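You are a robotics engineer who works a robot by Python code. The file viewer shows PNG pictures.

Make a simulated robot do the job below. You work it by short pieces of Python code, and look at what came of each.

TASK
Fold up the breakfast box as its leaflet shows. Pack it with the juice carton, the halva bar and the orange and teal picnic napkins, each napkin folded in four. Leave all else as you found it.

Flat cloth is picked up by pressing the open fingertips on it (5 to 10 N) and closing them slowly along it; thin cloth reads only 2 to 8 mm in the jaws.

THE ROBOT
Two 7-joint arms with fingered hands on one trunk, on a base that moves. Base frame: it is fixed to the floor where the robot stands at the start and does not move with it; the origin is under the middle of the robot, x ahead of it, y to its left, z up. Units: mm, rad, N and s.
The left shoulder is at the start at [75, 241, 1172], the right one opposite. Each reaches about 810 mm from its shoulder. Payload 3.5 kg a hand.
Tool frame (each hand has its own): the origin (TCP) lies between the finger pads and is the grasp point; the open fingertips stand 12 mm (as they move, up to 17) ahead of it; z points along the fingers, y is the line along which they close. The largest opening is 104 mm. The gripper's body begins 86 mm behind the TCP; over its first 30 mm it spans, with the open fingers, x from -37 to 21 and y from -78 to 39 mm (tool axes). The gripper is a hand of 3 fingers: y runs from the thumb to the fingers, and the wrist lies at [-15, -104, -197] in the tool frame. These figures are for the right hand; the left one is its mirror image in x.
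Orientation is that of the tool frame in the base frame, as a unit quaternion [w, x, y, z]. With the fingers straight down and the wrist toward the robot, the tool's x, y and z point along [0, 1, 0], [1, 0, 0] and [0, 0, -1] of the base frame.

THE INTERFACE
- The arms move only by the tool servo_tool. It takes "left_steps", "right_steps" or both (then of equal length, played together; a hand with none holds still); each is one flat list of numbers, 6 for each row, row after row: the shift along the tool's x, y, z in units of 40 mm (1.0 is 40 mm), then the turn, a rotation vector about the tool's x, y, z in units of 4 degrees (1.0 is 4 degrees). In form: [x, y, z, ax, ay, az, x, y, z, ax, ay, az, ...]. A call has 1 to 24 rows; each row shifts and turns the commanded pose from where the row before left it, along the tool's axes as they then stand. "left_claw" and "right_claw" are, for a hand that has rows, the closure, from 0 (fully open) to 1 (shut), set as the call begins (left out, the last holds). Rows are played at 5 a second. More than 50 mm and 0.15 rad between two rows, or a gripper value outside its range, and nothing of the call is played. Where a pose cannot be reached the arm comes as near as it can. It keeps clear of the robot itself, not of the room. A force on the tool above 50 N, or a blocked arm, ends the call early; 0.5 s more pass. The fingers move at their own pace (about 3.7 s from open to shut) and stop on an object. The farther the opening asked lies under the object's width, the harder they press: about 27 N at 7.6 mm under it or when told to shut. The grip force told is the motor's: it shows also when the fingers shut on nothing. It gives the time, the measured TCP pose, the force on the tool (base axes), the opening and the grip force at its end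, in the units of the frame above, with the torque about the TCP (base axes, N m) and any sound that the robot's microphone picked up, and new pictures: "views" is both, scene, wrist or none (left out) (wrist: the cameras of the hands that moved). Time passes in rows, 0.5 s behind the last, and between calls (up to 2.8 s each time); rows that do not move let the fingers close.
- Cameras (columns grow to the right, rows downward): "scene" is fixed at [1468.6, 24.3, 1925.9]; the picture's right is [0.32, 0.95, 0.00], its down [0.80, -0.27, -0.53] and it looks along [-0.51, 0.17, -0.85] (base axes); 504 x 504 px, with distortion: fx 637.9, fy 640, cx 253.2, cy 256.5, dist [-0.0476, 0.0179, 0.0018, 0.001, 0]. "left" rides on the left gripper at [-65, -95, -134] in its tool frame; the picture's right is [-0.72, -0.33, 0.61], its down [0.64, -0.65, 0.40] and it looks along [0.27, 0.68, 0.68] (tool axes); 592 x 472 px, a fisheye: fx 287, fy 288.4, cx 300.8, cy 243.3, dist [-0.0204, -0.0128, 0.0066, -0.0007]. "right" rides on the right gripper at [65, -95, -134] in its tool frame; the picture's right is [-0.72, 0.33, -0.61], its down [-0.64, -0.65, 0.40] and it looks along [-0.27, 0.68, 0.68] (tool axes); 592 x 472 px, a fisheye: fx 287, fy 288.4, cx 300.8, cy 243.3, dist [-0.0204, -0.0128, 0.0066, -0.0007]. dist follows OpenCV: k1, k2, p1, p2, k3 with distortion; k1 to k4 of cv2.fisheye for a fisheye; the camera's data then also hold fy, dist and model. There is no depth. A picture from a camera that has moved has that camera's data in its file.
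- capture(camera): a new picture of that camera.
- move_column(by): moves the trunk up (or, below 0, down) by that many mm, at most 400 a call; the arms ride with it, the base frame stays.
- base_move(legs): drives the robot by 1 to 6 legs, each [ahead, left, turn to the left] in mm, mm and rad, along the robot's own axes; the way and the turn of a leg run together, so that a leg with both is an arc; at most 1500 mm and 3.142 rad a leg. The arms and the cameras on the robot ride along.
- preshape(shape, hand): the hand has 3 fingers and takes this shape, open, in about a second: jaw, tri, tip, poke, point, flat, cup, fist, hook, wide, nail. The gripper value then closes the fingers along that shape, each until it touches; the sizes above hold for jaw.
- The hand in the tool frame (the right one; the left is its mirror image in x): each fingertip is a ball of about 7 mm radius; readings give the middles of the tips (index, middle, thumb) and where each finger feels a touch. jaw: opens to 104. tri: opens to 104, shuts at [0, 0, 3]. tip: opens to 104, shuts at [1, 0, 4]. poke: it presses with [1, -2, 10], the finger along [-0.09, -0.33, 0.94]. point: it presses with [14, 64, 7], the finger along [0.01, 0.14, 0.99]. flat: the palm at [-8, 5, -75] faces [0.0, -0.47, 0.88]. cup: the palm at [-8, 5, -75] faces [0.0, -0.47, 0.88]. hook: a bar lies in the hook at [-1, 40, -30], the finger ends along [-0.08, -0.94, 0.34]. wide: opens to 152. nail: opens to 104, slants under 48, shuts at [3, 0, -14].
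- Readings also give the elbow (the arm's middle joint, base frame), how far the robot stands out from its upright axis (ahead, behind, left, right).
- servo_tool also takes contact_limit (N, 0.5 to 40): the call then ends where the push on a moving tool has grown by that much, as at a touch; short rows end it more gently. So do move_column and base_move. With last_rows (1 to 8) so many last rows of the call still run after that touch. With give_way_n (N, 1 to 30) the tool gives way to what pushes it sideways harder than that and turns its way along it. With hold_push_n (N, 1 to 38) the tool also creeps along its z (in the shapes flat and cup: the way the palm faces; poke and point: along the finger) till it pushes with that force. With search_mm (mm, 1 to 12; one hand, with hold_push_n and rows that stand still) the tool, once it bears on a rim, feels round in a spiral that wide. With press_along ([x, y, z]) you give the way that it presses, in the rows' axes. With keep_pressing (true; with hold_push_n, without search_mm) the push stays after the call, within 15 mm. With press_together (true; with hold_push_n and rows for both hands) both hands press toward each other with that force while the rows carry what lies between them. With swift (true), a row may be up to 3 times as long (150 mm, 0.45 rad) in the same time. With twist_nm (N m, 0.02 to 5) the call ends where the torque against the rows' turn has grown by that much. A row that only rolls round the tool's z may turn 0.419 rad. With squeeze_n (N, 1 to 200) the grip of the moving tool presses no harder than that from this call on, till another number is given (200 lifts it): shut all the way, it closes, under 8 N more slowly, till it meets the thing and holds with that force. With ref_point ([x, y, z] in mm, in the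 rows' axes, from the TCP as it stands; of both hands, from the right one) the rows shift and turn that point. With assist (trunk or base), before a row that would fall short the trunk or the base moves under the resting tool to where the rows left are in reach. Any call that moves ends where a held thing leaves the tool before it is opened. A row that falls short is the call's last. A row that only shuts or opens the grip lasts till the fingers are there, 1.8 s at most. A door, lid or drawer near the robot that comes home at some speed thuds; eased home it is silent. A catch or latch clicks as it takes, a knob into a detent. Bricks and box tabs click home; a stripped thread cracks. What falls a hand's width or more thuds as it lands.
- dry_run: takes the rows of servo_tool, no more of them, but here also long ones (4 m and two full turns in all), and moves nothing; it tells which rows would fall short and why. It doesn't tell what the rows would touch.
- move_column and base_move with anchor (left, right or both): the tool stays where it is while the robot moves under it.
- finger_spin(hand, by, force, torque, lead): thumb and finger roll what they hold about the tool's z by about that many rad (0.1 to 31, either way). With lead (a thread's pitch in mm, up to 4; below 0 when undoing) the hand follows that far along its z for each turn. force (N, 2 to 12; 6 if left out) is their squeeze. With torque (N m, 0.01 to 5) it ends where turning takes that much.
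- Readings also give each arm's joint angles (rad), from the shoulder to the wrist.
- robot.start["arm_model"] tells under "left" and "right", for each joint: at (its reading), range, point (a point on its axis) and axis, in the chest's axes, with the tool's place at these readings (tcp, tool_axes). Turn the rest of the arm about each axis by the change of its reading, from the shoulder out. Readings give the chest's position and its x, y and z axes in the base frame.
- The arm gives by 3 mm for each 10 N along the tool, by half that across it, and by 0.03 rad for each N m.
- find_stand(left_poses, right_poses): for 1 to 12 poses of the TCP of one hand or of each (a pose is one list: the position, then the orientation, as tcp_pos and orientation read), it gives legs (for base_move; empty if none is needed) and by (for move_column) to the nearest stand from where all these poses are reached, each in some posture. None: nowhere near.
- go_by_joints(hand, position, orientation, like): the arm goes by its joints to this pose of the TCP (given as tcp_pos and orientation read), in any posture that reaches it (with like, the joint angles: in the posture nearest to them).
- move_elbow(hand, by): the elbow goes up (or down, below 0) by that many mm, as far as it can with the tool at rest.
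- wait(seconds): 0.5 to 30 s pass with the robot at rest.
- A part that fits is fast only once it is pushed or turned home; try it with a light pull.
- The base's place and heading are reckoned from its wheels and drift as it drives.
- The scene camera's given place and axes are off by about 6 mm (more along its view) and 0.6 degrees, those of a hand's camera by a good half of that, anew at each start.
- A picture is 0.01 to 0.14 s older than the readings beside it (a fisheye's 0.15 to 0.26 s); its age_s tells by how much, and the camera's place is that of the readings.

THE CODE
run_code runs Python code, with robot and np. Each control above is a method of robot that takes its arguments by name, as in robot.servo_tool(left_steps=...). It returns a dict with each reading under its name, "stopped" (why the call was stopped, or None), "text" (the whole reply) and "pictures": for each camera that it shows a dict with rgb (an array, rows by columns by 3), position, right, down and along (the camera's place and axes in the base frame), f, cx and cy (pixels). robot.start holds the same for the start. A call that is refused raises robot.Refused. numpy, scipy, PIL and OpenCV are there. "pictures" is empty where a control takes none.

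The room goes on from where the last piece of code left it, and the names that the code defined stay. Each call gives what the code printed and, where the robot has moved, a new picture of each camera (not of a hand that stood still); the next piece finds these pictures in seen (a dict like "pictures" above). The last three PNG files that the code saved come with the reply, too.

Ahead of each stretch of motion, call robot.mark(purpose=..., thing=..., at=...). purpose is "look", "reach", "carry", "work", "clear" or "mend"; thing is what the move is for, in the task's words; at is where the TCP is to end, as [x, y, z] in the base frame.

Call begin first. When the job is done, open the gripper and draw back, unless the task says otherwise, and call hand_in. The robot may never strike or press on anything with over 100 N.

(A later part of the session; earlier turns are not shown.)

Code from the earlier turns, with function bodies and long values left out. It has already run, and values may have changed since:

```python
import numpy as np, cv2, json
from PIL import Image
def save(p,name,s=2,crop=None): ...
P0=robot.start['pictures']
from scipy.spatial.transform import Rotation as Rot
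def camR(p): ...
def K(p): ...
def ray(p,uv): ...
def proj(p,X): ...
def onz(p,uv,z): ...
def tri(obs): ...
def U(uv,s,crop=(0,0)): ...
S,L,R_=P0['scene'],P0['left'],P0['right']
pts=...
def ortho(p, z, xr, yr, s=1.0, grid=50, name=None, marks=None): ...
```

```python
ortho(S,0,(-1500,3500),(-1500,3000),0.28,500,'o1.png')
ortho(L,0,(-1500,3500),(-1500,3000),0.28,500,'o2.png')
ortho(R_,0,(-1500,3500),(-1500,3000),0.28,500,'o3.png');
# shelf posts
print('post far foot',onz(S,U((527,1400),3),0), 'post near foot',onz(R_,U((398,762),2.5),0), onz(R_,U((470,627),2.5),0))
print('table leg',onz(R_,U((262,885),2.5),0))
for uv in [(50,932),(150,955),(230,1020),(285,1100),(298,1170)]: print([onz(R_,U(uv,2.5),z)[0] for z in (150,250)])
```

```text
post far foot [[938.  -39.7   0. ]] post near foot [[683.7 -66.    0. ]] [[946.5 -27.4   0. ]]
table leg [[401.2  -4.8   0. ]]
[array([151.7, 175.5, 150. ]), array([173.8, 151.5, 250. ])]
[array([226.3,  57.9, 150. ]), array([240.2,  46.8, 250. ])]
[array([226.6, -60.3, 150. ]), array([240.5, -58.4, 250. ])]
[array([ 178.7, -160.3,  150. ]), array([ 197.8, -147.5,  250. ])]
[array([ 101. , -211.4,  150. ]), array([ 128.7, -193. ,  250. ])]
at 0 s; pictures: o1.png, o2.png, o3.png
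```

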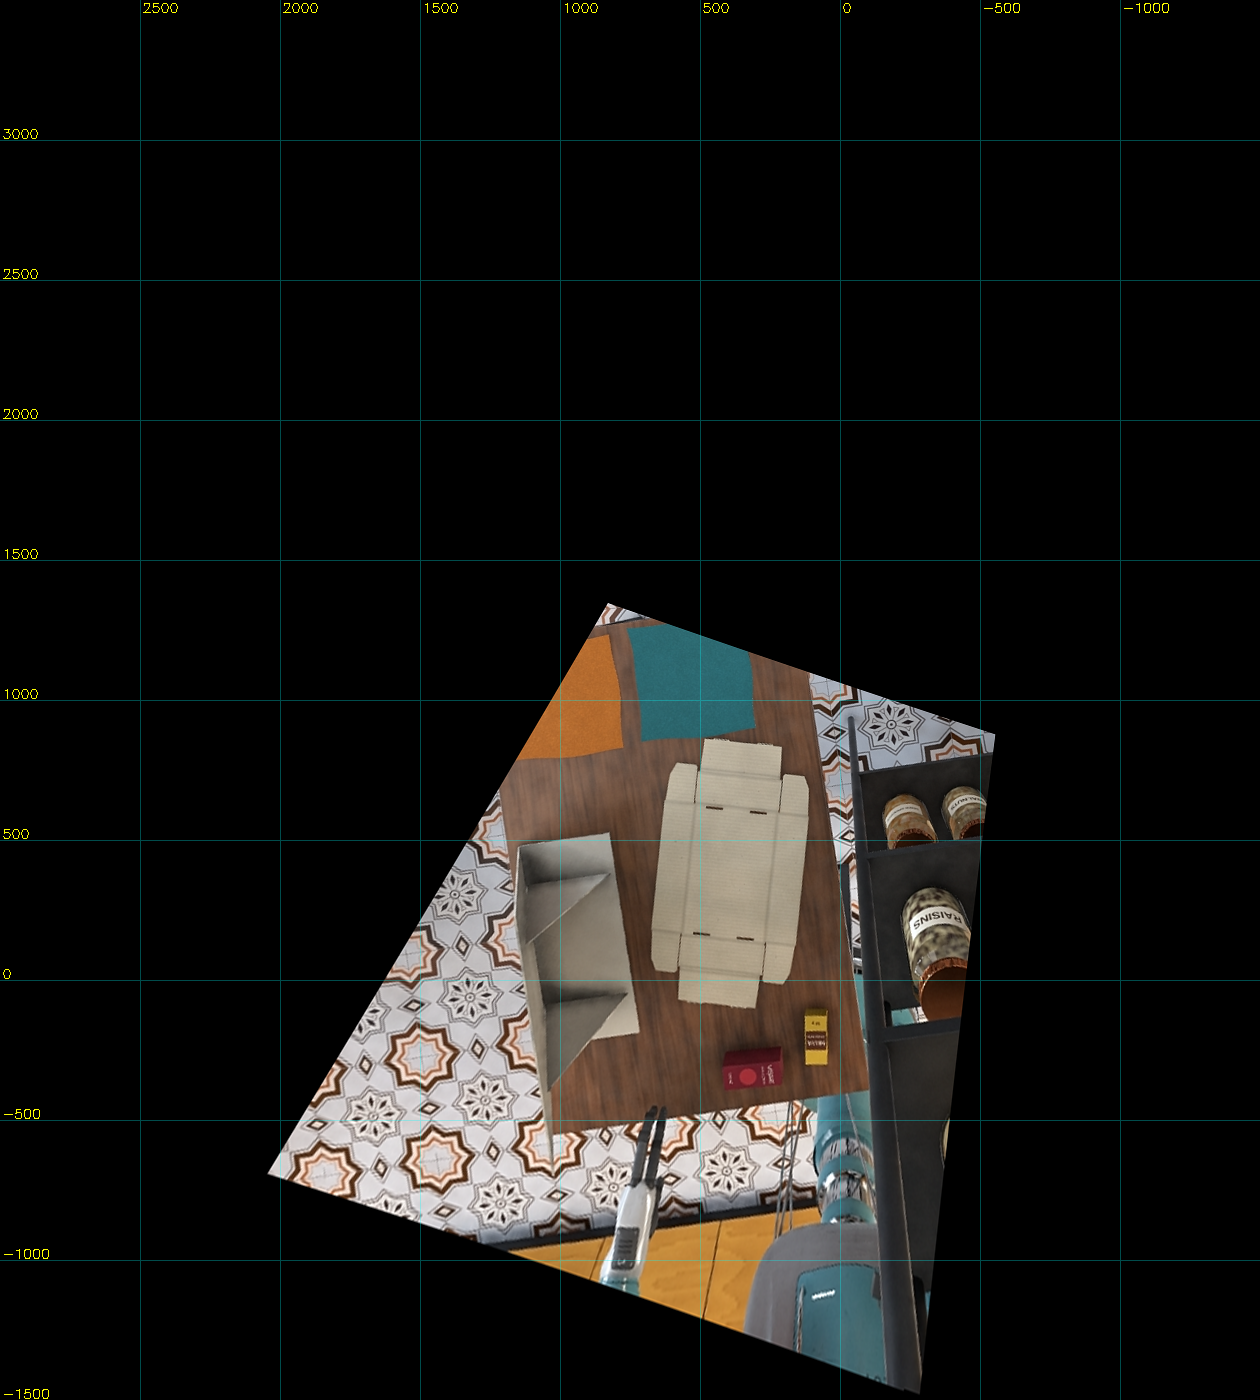

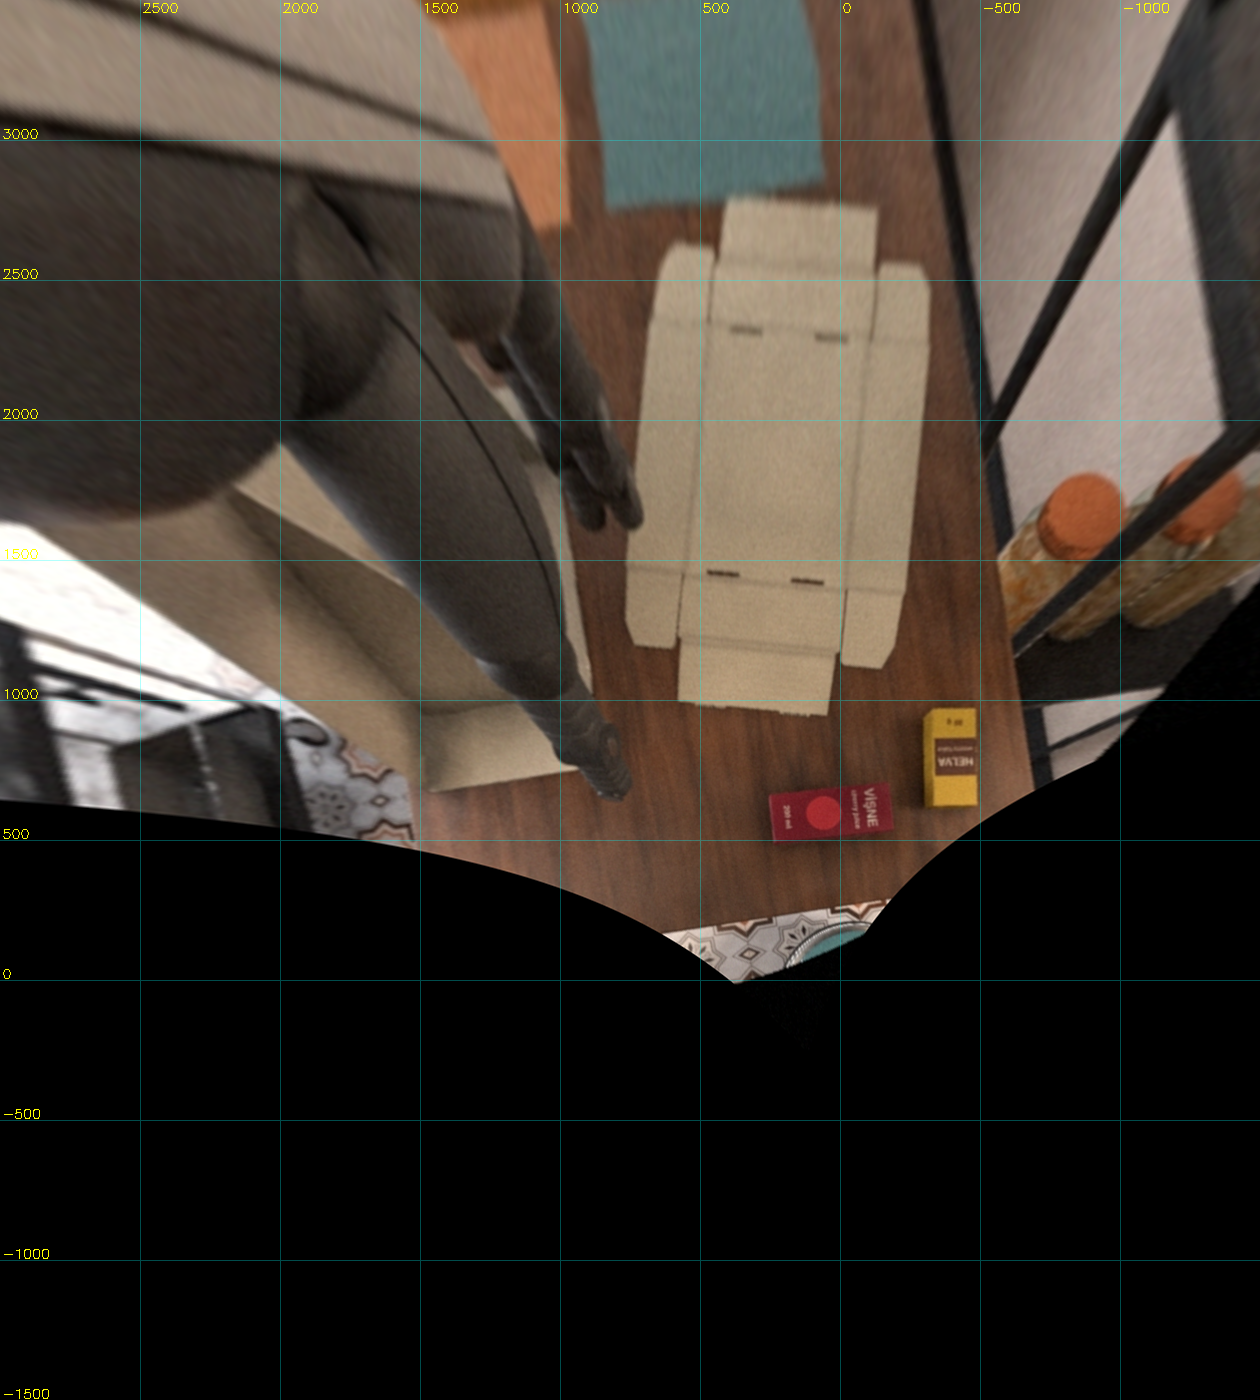

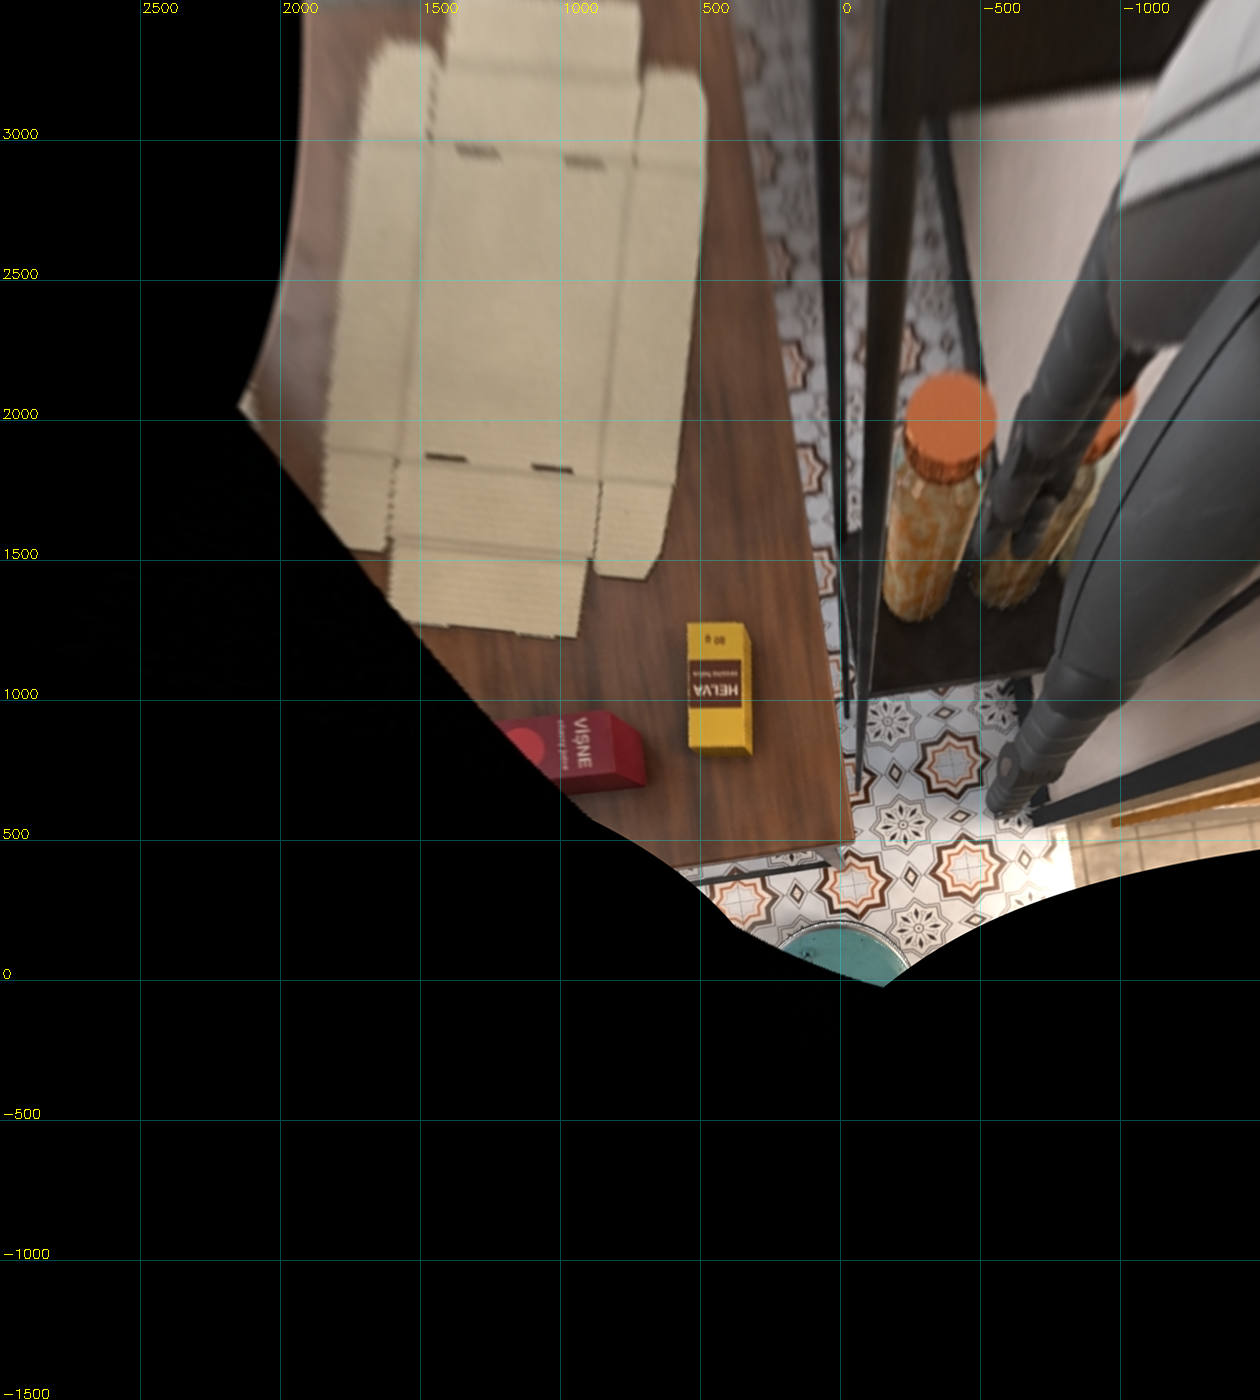

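```python
print('far top',tri([(S,U((1297,570),3)),(L,U((345,457),2.5))]))
print('far bottom',onz(S,U((1372,715),3),803),'near bottom',onz(L,U((638,1090),2.5),803))
for z in (1000,1050,1100,1150): print(z,onz(S,U((937,140),3),z),onz(S,U((1297,570),3),z),onz(S,U((1013,258),3),z),onz(S,U((1222,510),3),z))
save(S,'s.png',7,(280,30,470,280)); save(L,'l.png',5,(100,150,330,460))
def q2R(q): return Rot.from_quat([q[1],q[2],q[3],q[0]]).as_matrix()
def R2q(M):
    q=Rot.from_matrix(M).as_quat(); return [float(q[3]),float(q[0]),float(q[1]),float(q[2])]
def Rz(d): return Rot.from_euler('z',d,degrees=True).as_matrix()
def Ry(d): return Rot.from_euler('y',d,degrees=True).as_matrix()
def Rx(d): return Rot.from_euler('x',d,degrees=True).as_matrix()
DOWN=np.array([[0,1,0],[1,0,0],[0,0,-1.]])
ST={'r':robot.start}
def pose(h,r=None):
    r=r or ST['r']; return np.array(r[h+'_tcp_pos'],float),q2R(r[h+'_orientation'])
print(robot.dry_run(left_steps=[0,0,0,0,0,0]))
```

```text
far top (array([ 916.1,  543.8, 1057.6]), [5.6, 5.6])
far bottom [[892.9 678.4 803. ]] near bottom [[481.2 622.1 803. ]]
1000 [[ 444.1  508.2 1000. ]] [[ 883.6  571.7 1000. ]] [[ 575.3  512.6 1000. ]] [[ 825.7  549.1 1000. ]]
1050 [[ 499.4  482.1 1050. ]] [[ 915.2  542.2 1050. ]] [[ 623.5  486.2 1050. ]] [[ 860.4  520.7 1050. ]]
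1100 [[ 554.7  455.9 1100. ]] [[ 946.7  512.6 1100. ]] [[ 671.8  459.8 1100. ]] [[ 895.1  492.4 1100. ]]
1150 [[ 610.1  429.8 1150. ]] [[ 978.3  483.  1150. ]] [[ 720.   433.5 1150. ]] [[ 929.8  464.  1150. ]]
{'stopped': None, 'text': 'every row is in reach\nleft fingertips at the last pose, as now bent (base frame): [[549.0, 320.0, 1011.0], [550.0, 337.0, 1010.0], [432.0, 326.0, 1012.0]]', 'every row is in reach': '', 'left fingertips at the last pose, as now bent (base frame)': [[549.0, 320.0, 1011.0], [550.0, 337.0, 1010.0], [432.0, 326.0, 1012.0]], 'pictures': {}}
at 0 s; pictures: scene, s.png, l.png
```

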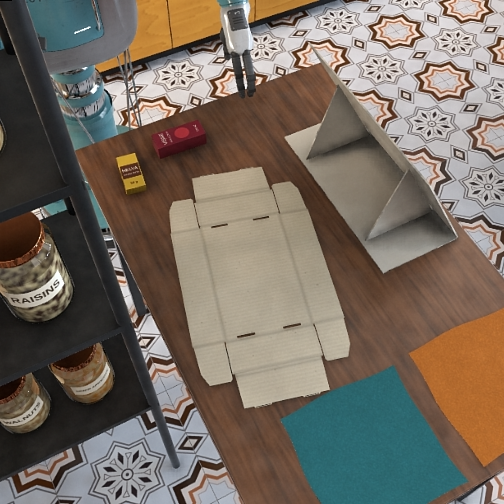

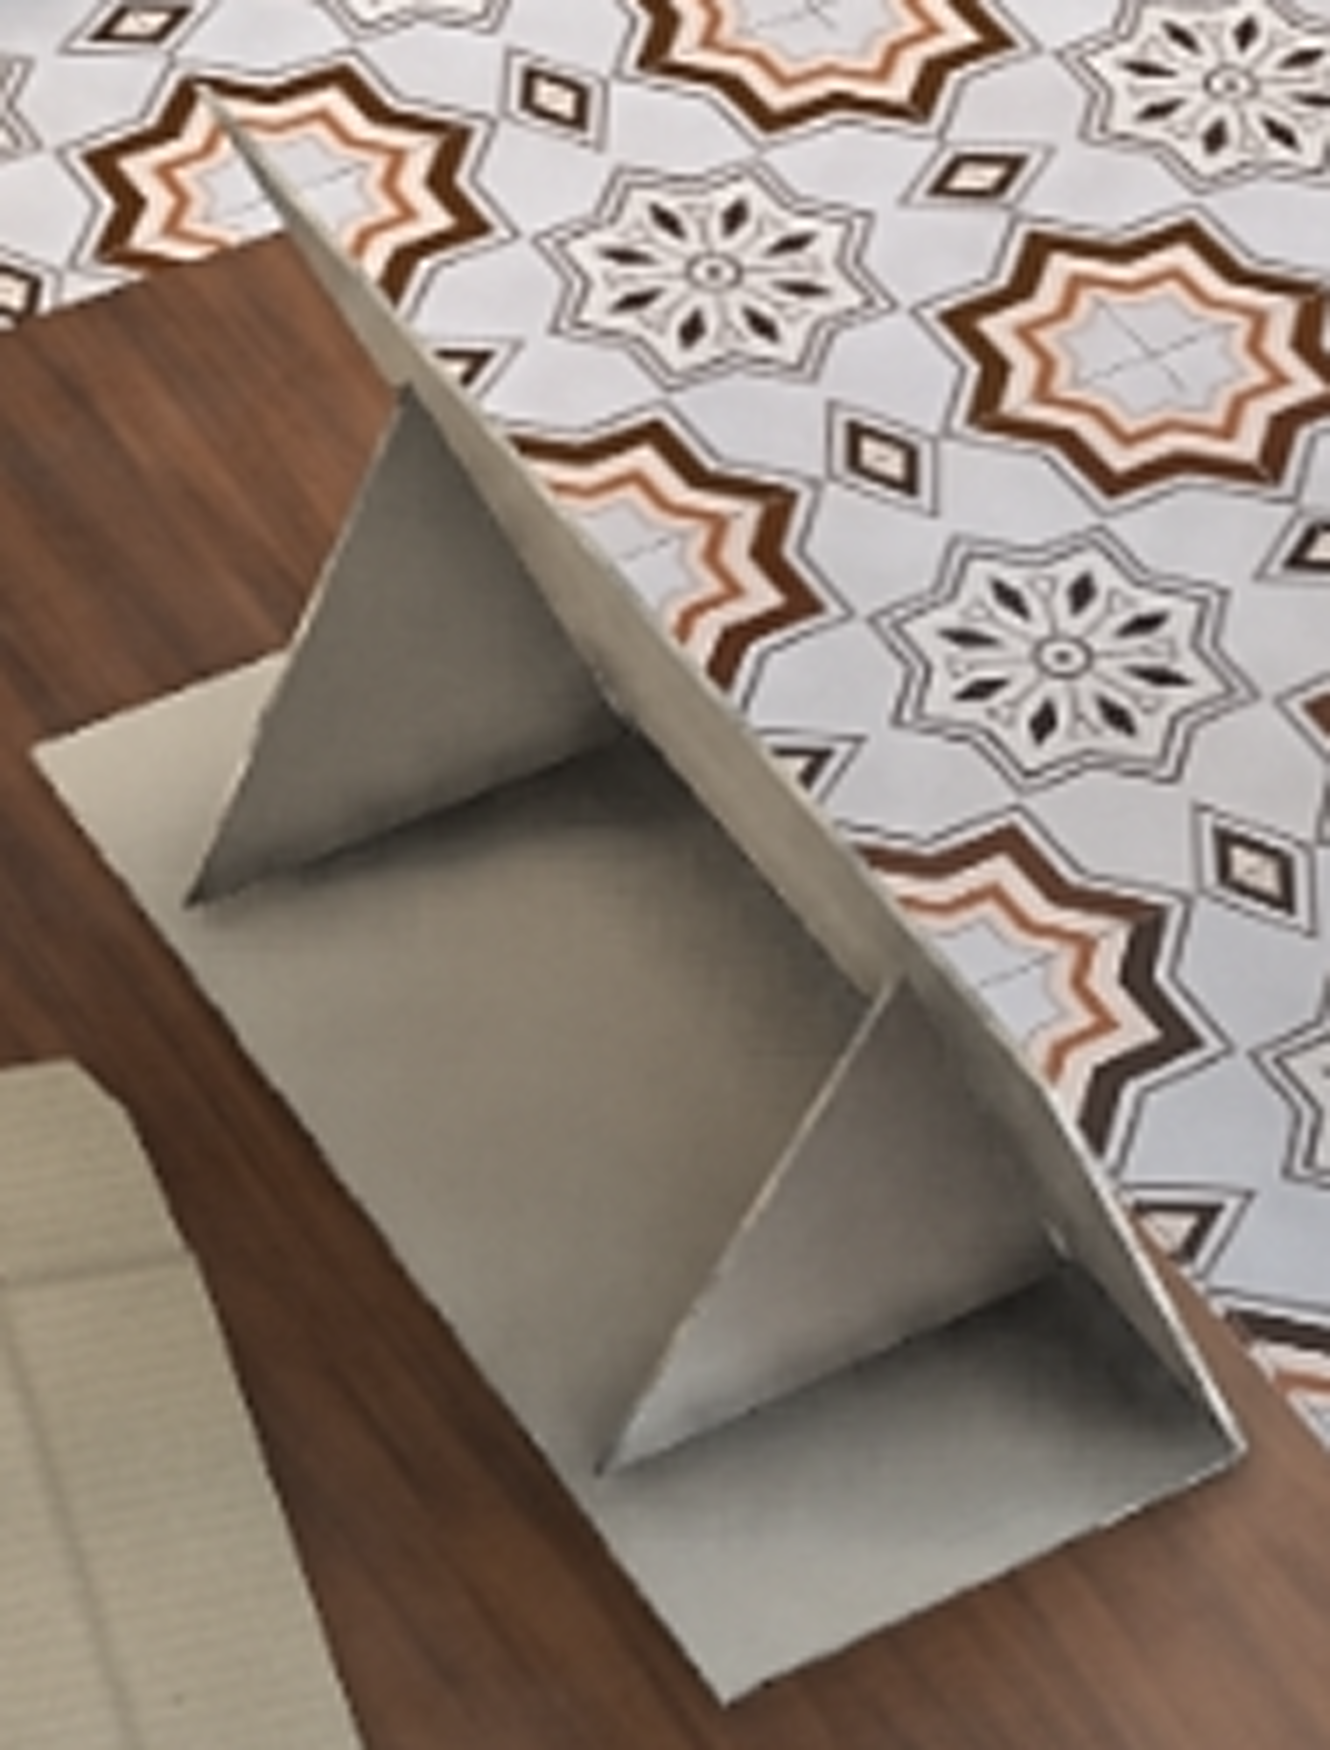

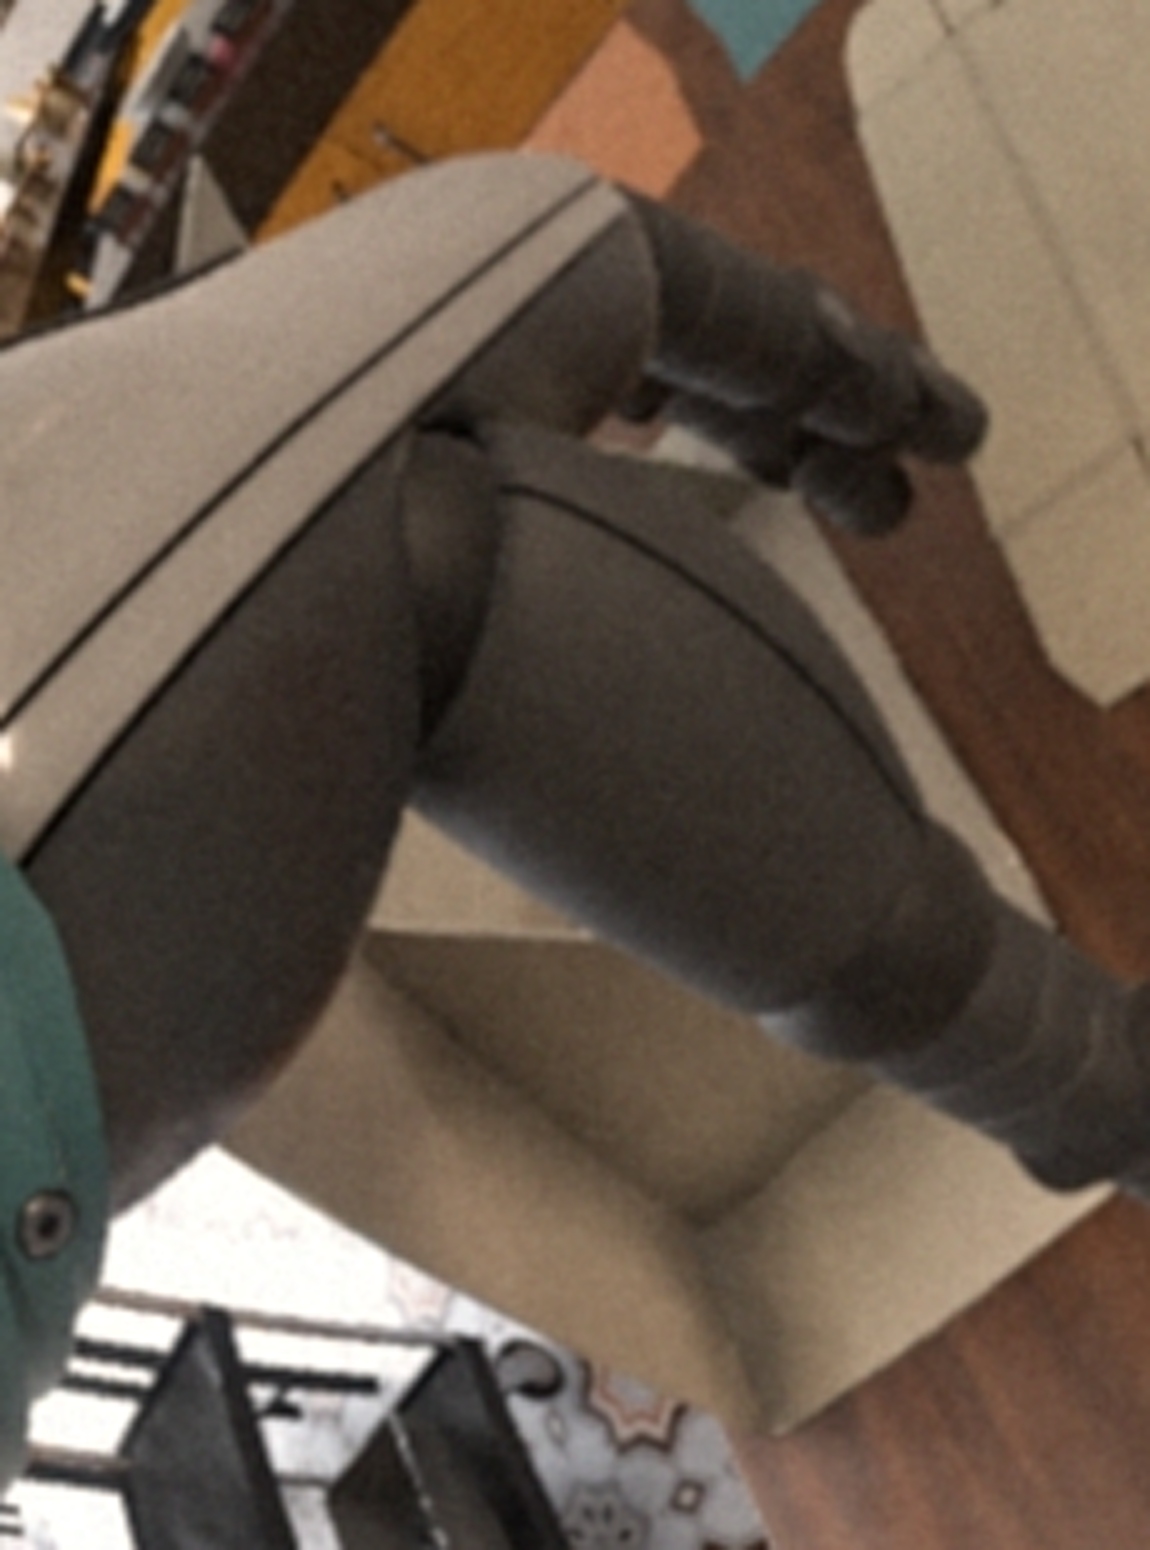

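```python
from scipy.interpolate import PchipInterpolator
CMD={h:pose(h) for h in ('left','right')}
LOG=[]
def torows(p0,poses):
    out=[]; p,Rm=p0
    for q,Q in poses:
        out+=list(Rm.T@(q-p)/40)+list(Rot.from_matrix(Rm.T@Q).as_rotvec()/np.radians(4)); p,Rm=q,Q
    return [float(x) for x in out]
def dense(p0,wps,smooth=True,N=600):
    P=[p0]+[(np.array(a,float),b) for a,b in wps]
    for i in range(1,len(P)):
        if P[i][1] is None: P[i]=(P[i][0],P[i-1][1])
    d=[max(np.linalg.norm(P[i+1][0]-P[i][0]),300*Rot.from_matrix(P[i][1].T@P[i+1][1]).magnitude(),1e-3) for i in range(len(P)-1)]
    s=np.r_[0,np.cumsum(d)]; t=np.linspace(0,s[-1],N)
    qs=[Rot.from_matrix(x[1]).as_quat() for x in P]
    for i in range(1,len(qs)):
        if qs[i]@qs[i-1]<0: qs[i]=-qs[i]
    V=np.c_[np.array([x[0] for x in P]),np.array(qs)]
    if smooth and len(P)>2: W=PchipInterpolator(s,V)(t)
    else: W=np.array([np.interp(t,s,V[:,j]) for j in range(7)]).T
    return W[:,:3],Rot.from_quat(W[:,3:])
def cost(X,Q,v,w):
    return np.r_[0,np.cumsum(np.maximum(np.linalg.norm(np.diff(X,axis=0),axis=1)/v,(Q[:-1].inv()*Q[1:]).magnitude()/np.radians(w))+1e-9)]
def ease(n):
    if n<=2: w=np.ones(n)
    elif n<=5: w=np.r_[0.6,np.ones(n-2),0.6]
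    else: w=np.r_[0.4,0.8,np.ones(n-4),0.75,0.35]
    return np.cumsum(w)/w.sum(),w.sum()
def plan(paths,v=36,w=6.5,n=None,smooth=True,start=None):
    D={}
    for h,wps in paths.items():
        X,Q=dense((start or CMD)[h],wps,smooth); D[h]=(X,Q,cost(X,Q,v,w))
    need=max(d[2][-1] for d in D.values())
    if n is None:
        n=1
        while ease(n)[1]<need: n+=1
    u=ease(n)[0]; out={}
    for h,(X,Q,c) in D.items():
        f=np.interp(u*c[-1],c,np.arange(len(c))); L_=[]
        for x in f:
            i=min(int(x),len(c)-2); a=x-i
            L_.append((X[i]*(1-a)+X[i+1]*a,(Q[i]*Rot.from_rotvec((Q[i].inv()*Q[i+1]).as_rotvec()*a)).as_matrix()))
        out[h]=L_
    return out
def brief(r,hs=('left','right')):
    s='t=%.1f stopped=%s'%(r['time_s'],r['stopped'])
    for h in hs:
        if h+'_tcp_pos' in r:
            p,Rm=pose(h,r); e=np.degrees(Rot.from_matrix(CMD[h][1].T@Rm).magnitude())
            s+='\n %s p=%s err=%s/%.1fdeg F=%s w=%s g=%s el=%s'%(h,p,p-CMD[h][0],e,r.get(h+'_wrist_force'),r.get(h+'_width'),r.get(h+'_grasp_force'),r.get(h+'_elbow'))
    known=('tcp_pos','orientation','wrist_force','wrist_torque','width','grasp_force','shape','fingertips','joint angles','elbow')
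    for k,v_ in r.items():
        if k in('stopped','text','time_s','pictures','trunk travel left (down, up)','robot x, y, heading','stands out','chest position','chest axes') or any(k.endswith('t_'+x) for x in known): continue
        s+='\n  * %s: %s'%(k,v_)
    print(s)
def upd(r):
    if 'time_s' in r:
        m=dict(ST['r']); m.update(r); ST['r']=m; LOG.append({k:v for k,v in r.items() if k!='pictures'})
    return r
def sync(hs=('left','right')):
    for h in hs: CMD[h]=pose(h)
def dry(pl,start=None):
    kw={}
    for h,ps in pl.items():
        if len(ps)>24: ps=[ps[i] for i in np.linspace(0,len(ps)-1,24).round().astype(int)]
        kw[h+'_steps']=torows(CMD[h],ps)
    r=robot.dry_run(**kw); print(r['text']); return r
def play(pl,claw=None,quiet=False,**kw):
    n=len(next(iter(pl.values()))); k=int(np.ceil(n/24)); b=np.linspace(0,n,k+1).round().astype(int)
    for i in range(k):
        a=dict(kw)
        if i<k-1: a.pop('views',None)
        for h,ps in pl.items():
            a[h+'_steps']=torows(CMD[h],ps[b[i]:b[i+1]])
            if claw and h in claw: a[h+'_claw']=claw[h]
        r=upd(robot.servo_tool(**a))
        for h,ps in pl.items(): CMD[h]=ps[b[i+1]-1]
        if r['stopped']: break
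    if not quiet or r['stopped']: brief(r)
    if r['stopped']: sync(list(pl))
    return r
def cap(c):
    r=robot.capture(camera=c); return r['pictures'][c]
CAMT={'left':np.array([-65,-95,-134.]),'right':np.array([65,-95,-134.])}
def campose(h,p,Rm):
    p0,R0=pose(h,robot.start); c=dict(P0[h]); M=Rm@R0.T
    c['position']=p+M@(P0[h]['position']-p0)
    for k in('right','down','along'): c[k]=M@P0[h][k]
    return c
BOARD=np.array([[481,622,803],[893,678,803],[918,542,1057],[507,480,1057.]])
Rl=Rz(-38)@Ry(-15)@DOWN
Cw=np.array([500,850,1200.]); tcp=Cw-Rl@CAMT['left']
print(tcp,proj(campose('left',tcp,Rl),BOARD))
drive=np.array([70,270,0.])
pl=plan({'left':[((490,370,1105),Rz(-10)@Ry(-5)@DOWN),(tcp-drive+[0,0,15],Rl)]})
print(len(pl['left'])); dry(pl);
```

```text
[ 639.7  823.4 1095.2] [[582.2 267.6]
 [364.3 279.2]
 [304.  143.4]
 [530.   47.8]]
11
every row is in reach
left fingertips at the last pose, as now bent (base frame): [[611.0, 514.0, 1122.0], [622.0, 526.0, 1122.0], [525.0, 588.0, 1093.0]]
at 0 s; pictures: scene
```

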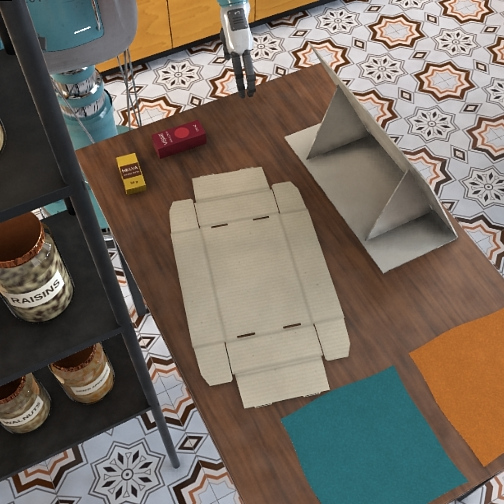

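```python
robot.mark(purpose='look',thing='leaflet',at=[640,823,1110])
r=play(pl)
r=upd(robot.base_move(legs=[[74,272,0]])); sync(); brief(r); print(r['robot x, y, heading'],r['chest position'],r['stands out'])
LL=[cap('left') for i in range(6)]; R1=cap('right'); S1=cap('scene')
def avg(ps):
    p=dict(ps[-1]); p['rgb']=np.mean([q['rgb'].astype(float) for q in ps],0).round().astype(np.uint8); return p
L1=avg(LL[1:])
def rect(p,o,ex,ey,W,H,s):
    u,v=np.meshgrid(np.arange(0,W,1/s),np.arange(0,H,1/s))
    X=o+u[...,None]*ex+v[...,None]*ey
    uv=proj(p,X.reshape(-1,3)).astype(np.float32)
    return cv2.remap(np.ascontiguousarray(p['rgb']),uv[:,0].reshape(u.shape),uv[:,1].reshape(u.shape),cv2.INTER_LANCZOS4)
ex=BOARD[3]-BOARD[2]; ex/=np.linalg.norm(ex); ey=BOARD[1]-BOARD[2]; ey/=np.linalg.norm(ey)
Image.fromarray(rect(L1,BOARD[2]-20*ex-20*ey,ex,ey,455,330,3.4)).save('leaf.png')
```

```text
t=2.8 stopped=None
 left p=[ 569.7  552.7 1110. ] err=[ 0.  -0.7 -0.2]/0.1deg F=[-0.1, -0.2, 0.2] w=103.8 g=0.0 el=[268.0, 473.0, 1186.0]
 right p=[ 448.5 -108.6  925.7] err=[-0.1  0.  -0.2]/0.1deg F=[0.0, -0.1, 0.2] w=103.5 g=0.2 el=[197.0, -201.0, 898.0]
  * left joints allow a turn about the tool's z of: [0.0, -2.793]
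t=5.0 stopped=None
 left p=[ 643.9  816.2 1109.7] err=[0. 0. 0.]/0.0deg F=[-0.2, -0.1, 0.7] w=103.8 g=0.1 el=[343.0, 735.0, 1186.0]
 right p=[524.1 154.5 925.9] err=[0. 0. 0.]/0.0deg F=[-0.6, 0.2, 0.0] w=103.5 g=0.1 el=[273.0, 62.0, 898.0]
[76.8, 261.0, -0.002] [130.5, 262.3, 1175.2] [640.0, 240.0, 720.0, 300.0]
at 5 s; pictures: scene, right, left, leaf.png
```

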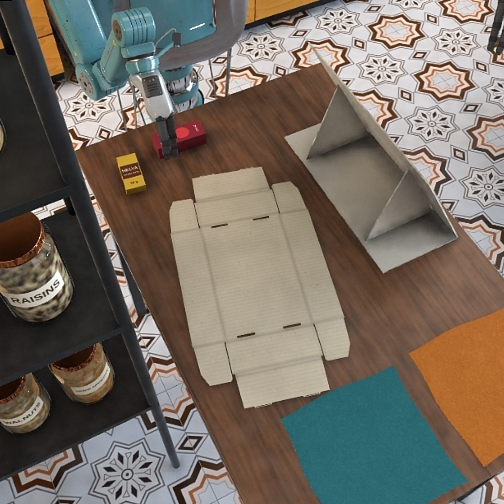

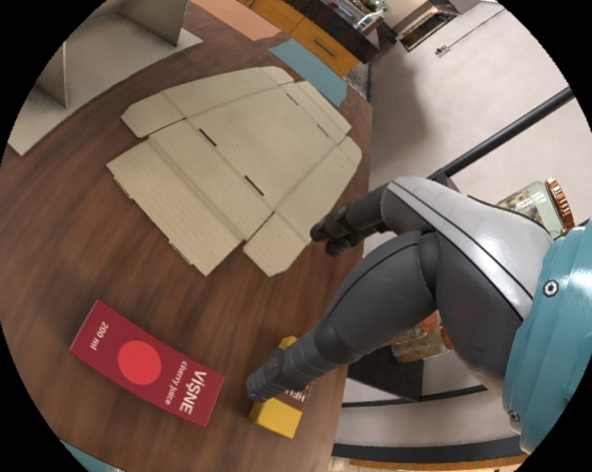

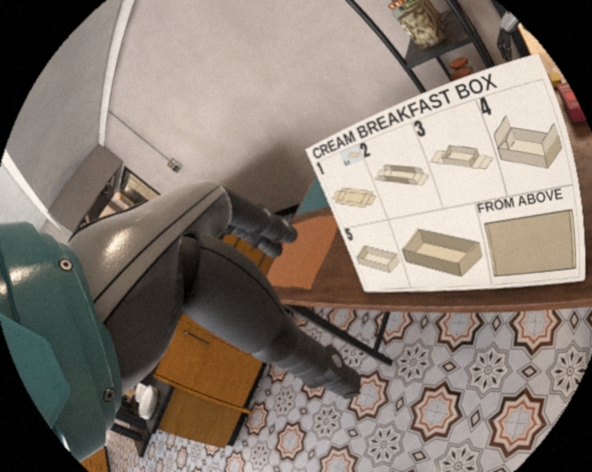

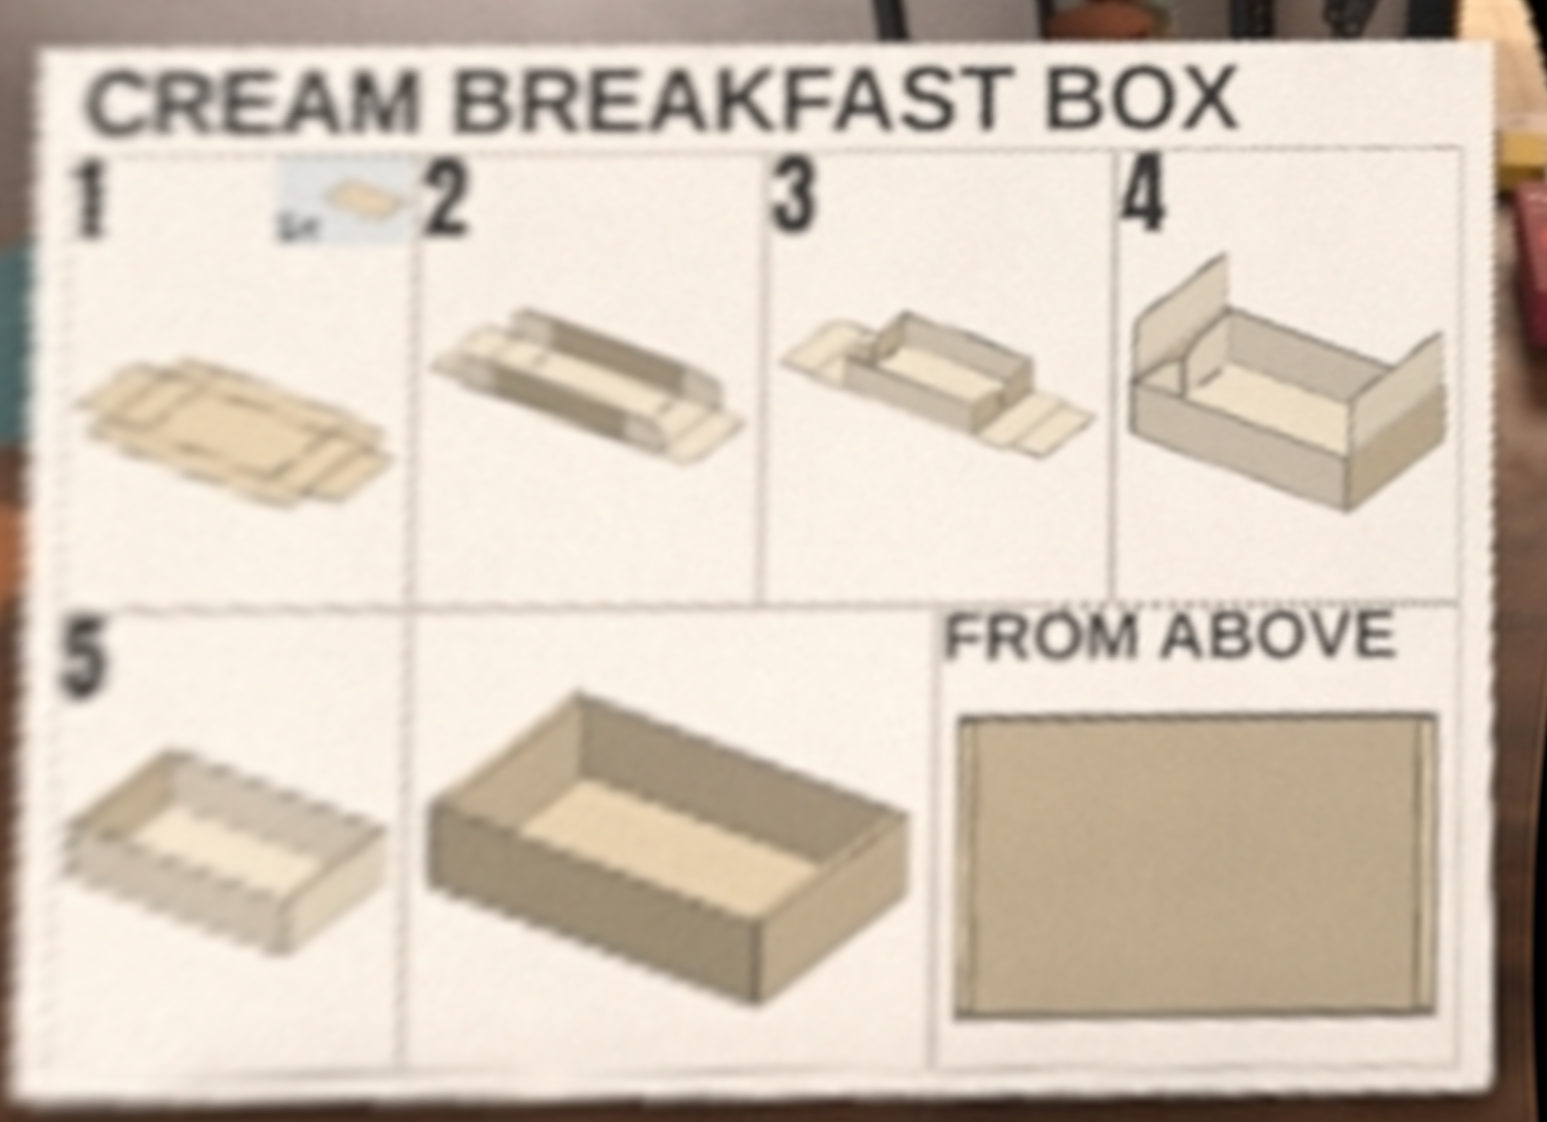

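```python
R1=avg([cap('right') for i in range(8)]); S1=avg([cap('scene') for i in range(8)])
save(R1,'r.png',5.5,(95,55,375,290))
ortho(R1,803,(540,1140),(50,450),2.6,50,'o1.png')
ortho(S1,803,(540,1140),(50,450),2.6,50,'o2.png');
```

```text
at 5 s; pictures: r.png, o1.png, o2.png
```

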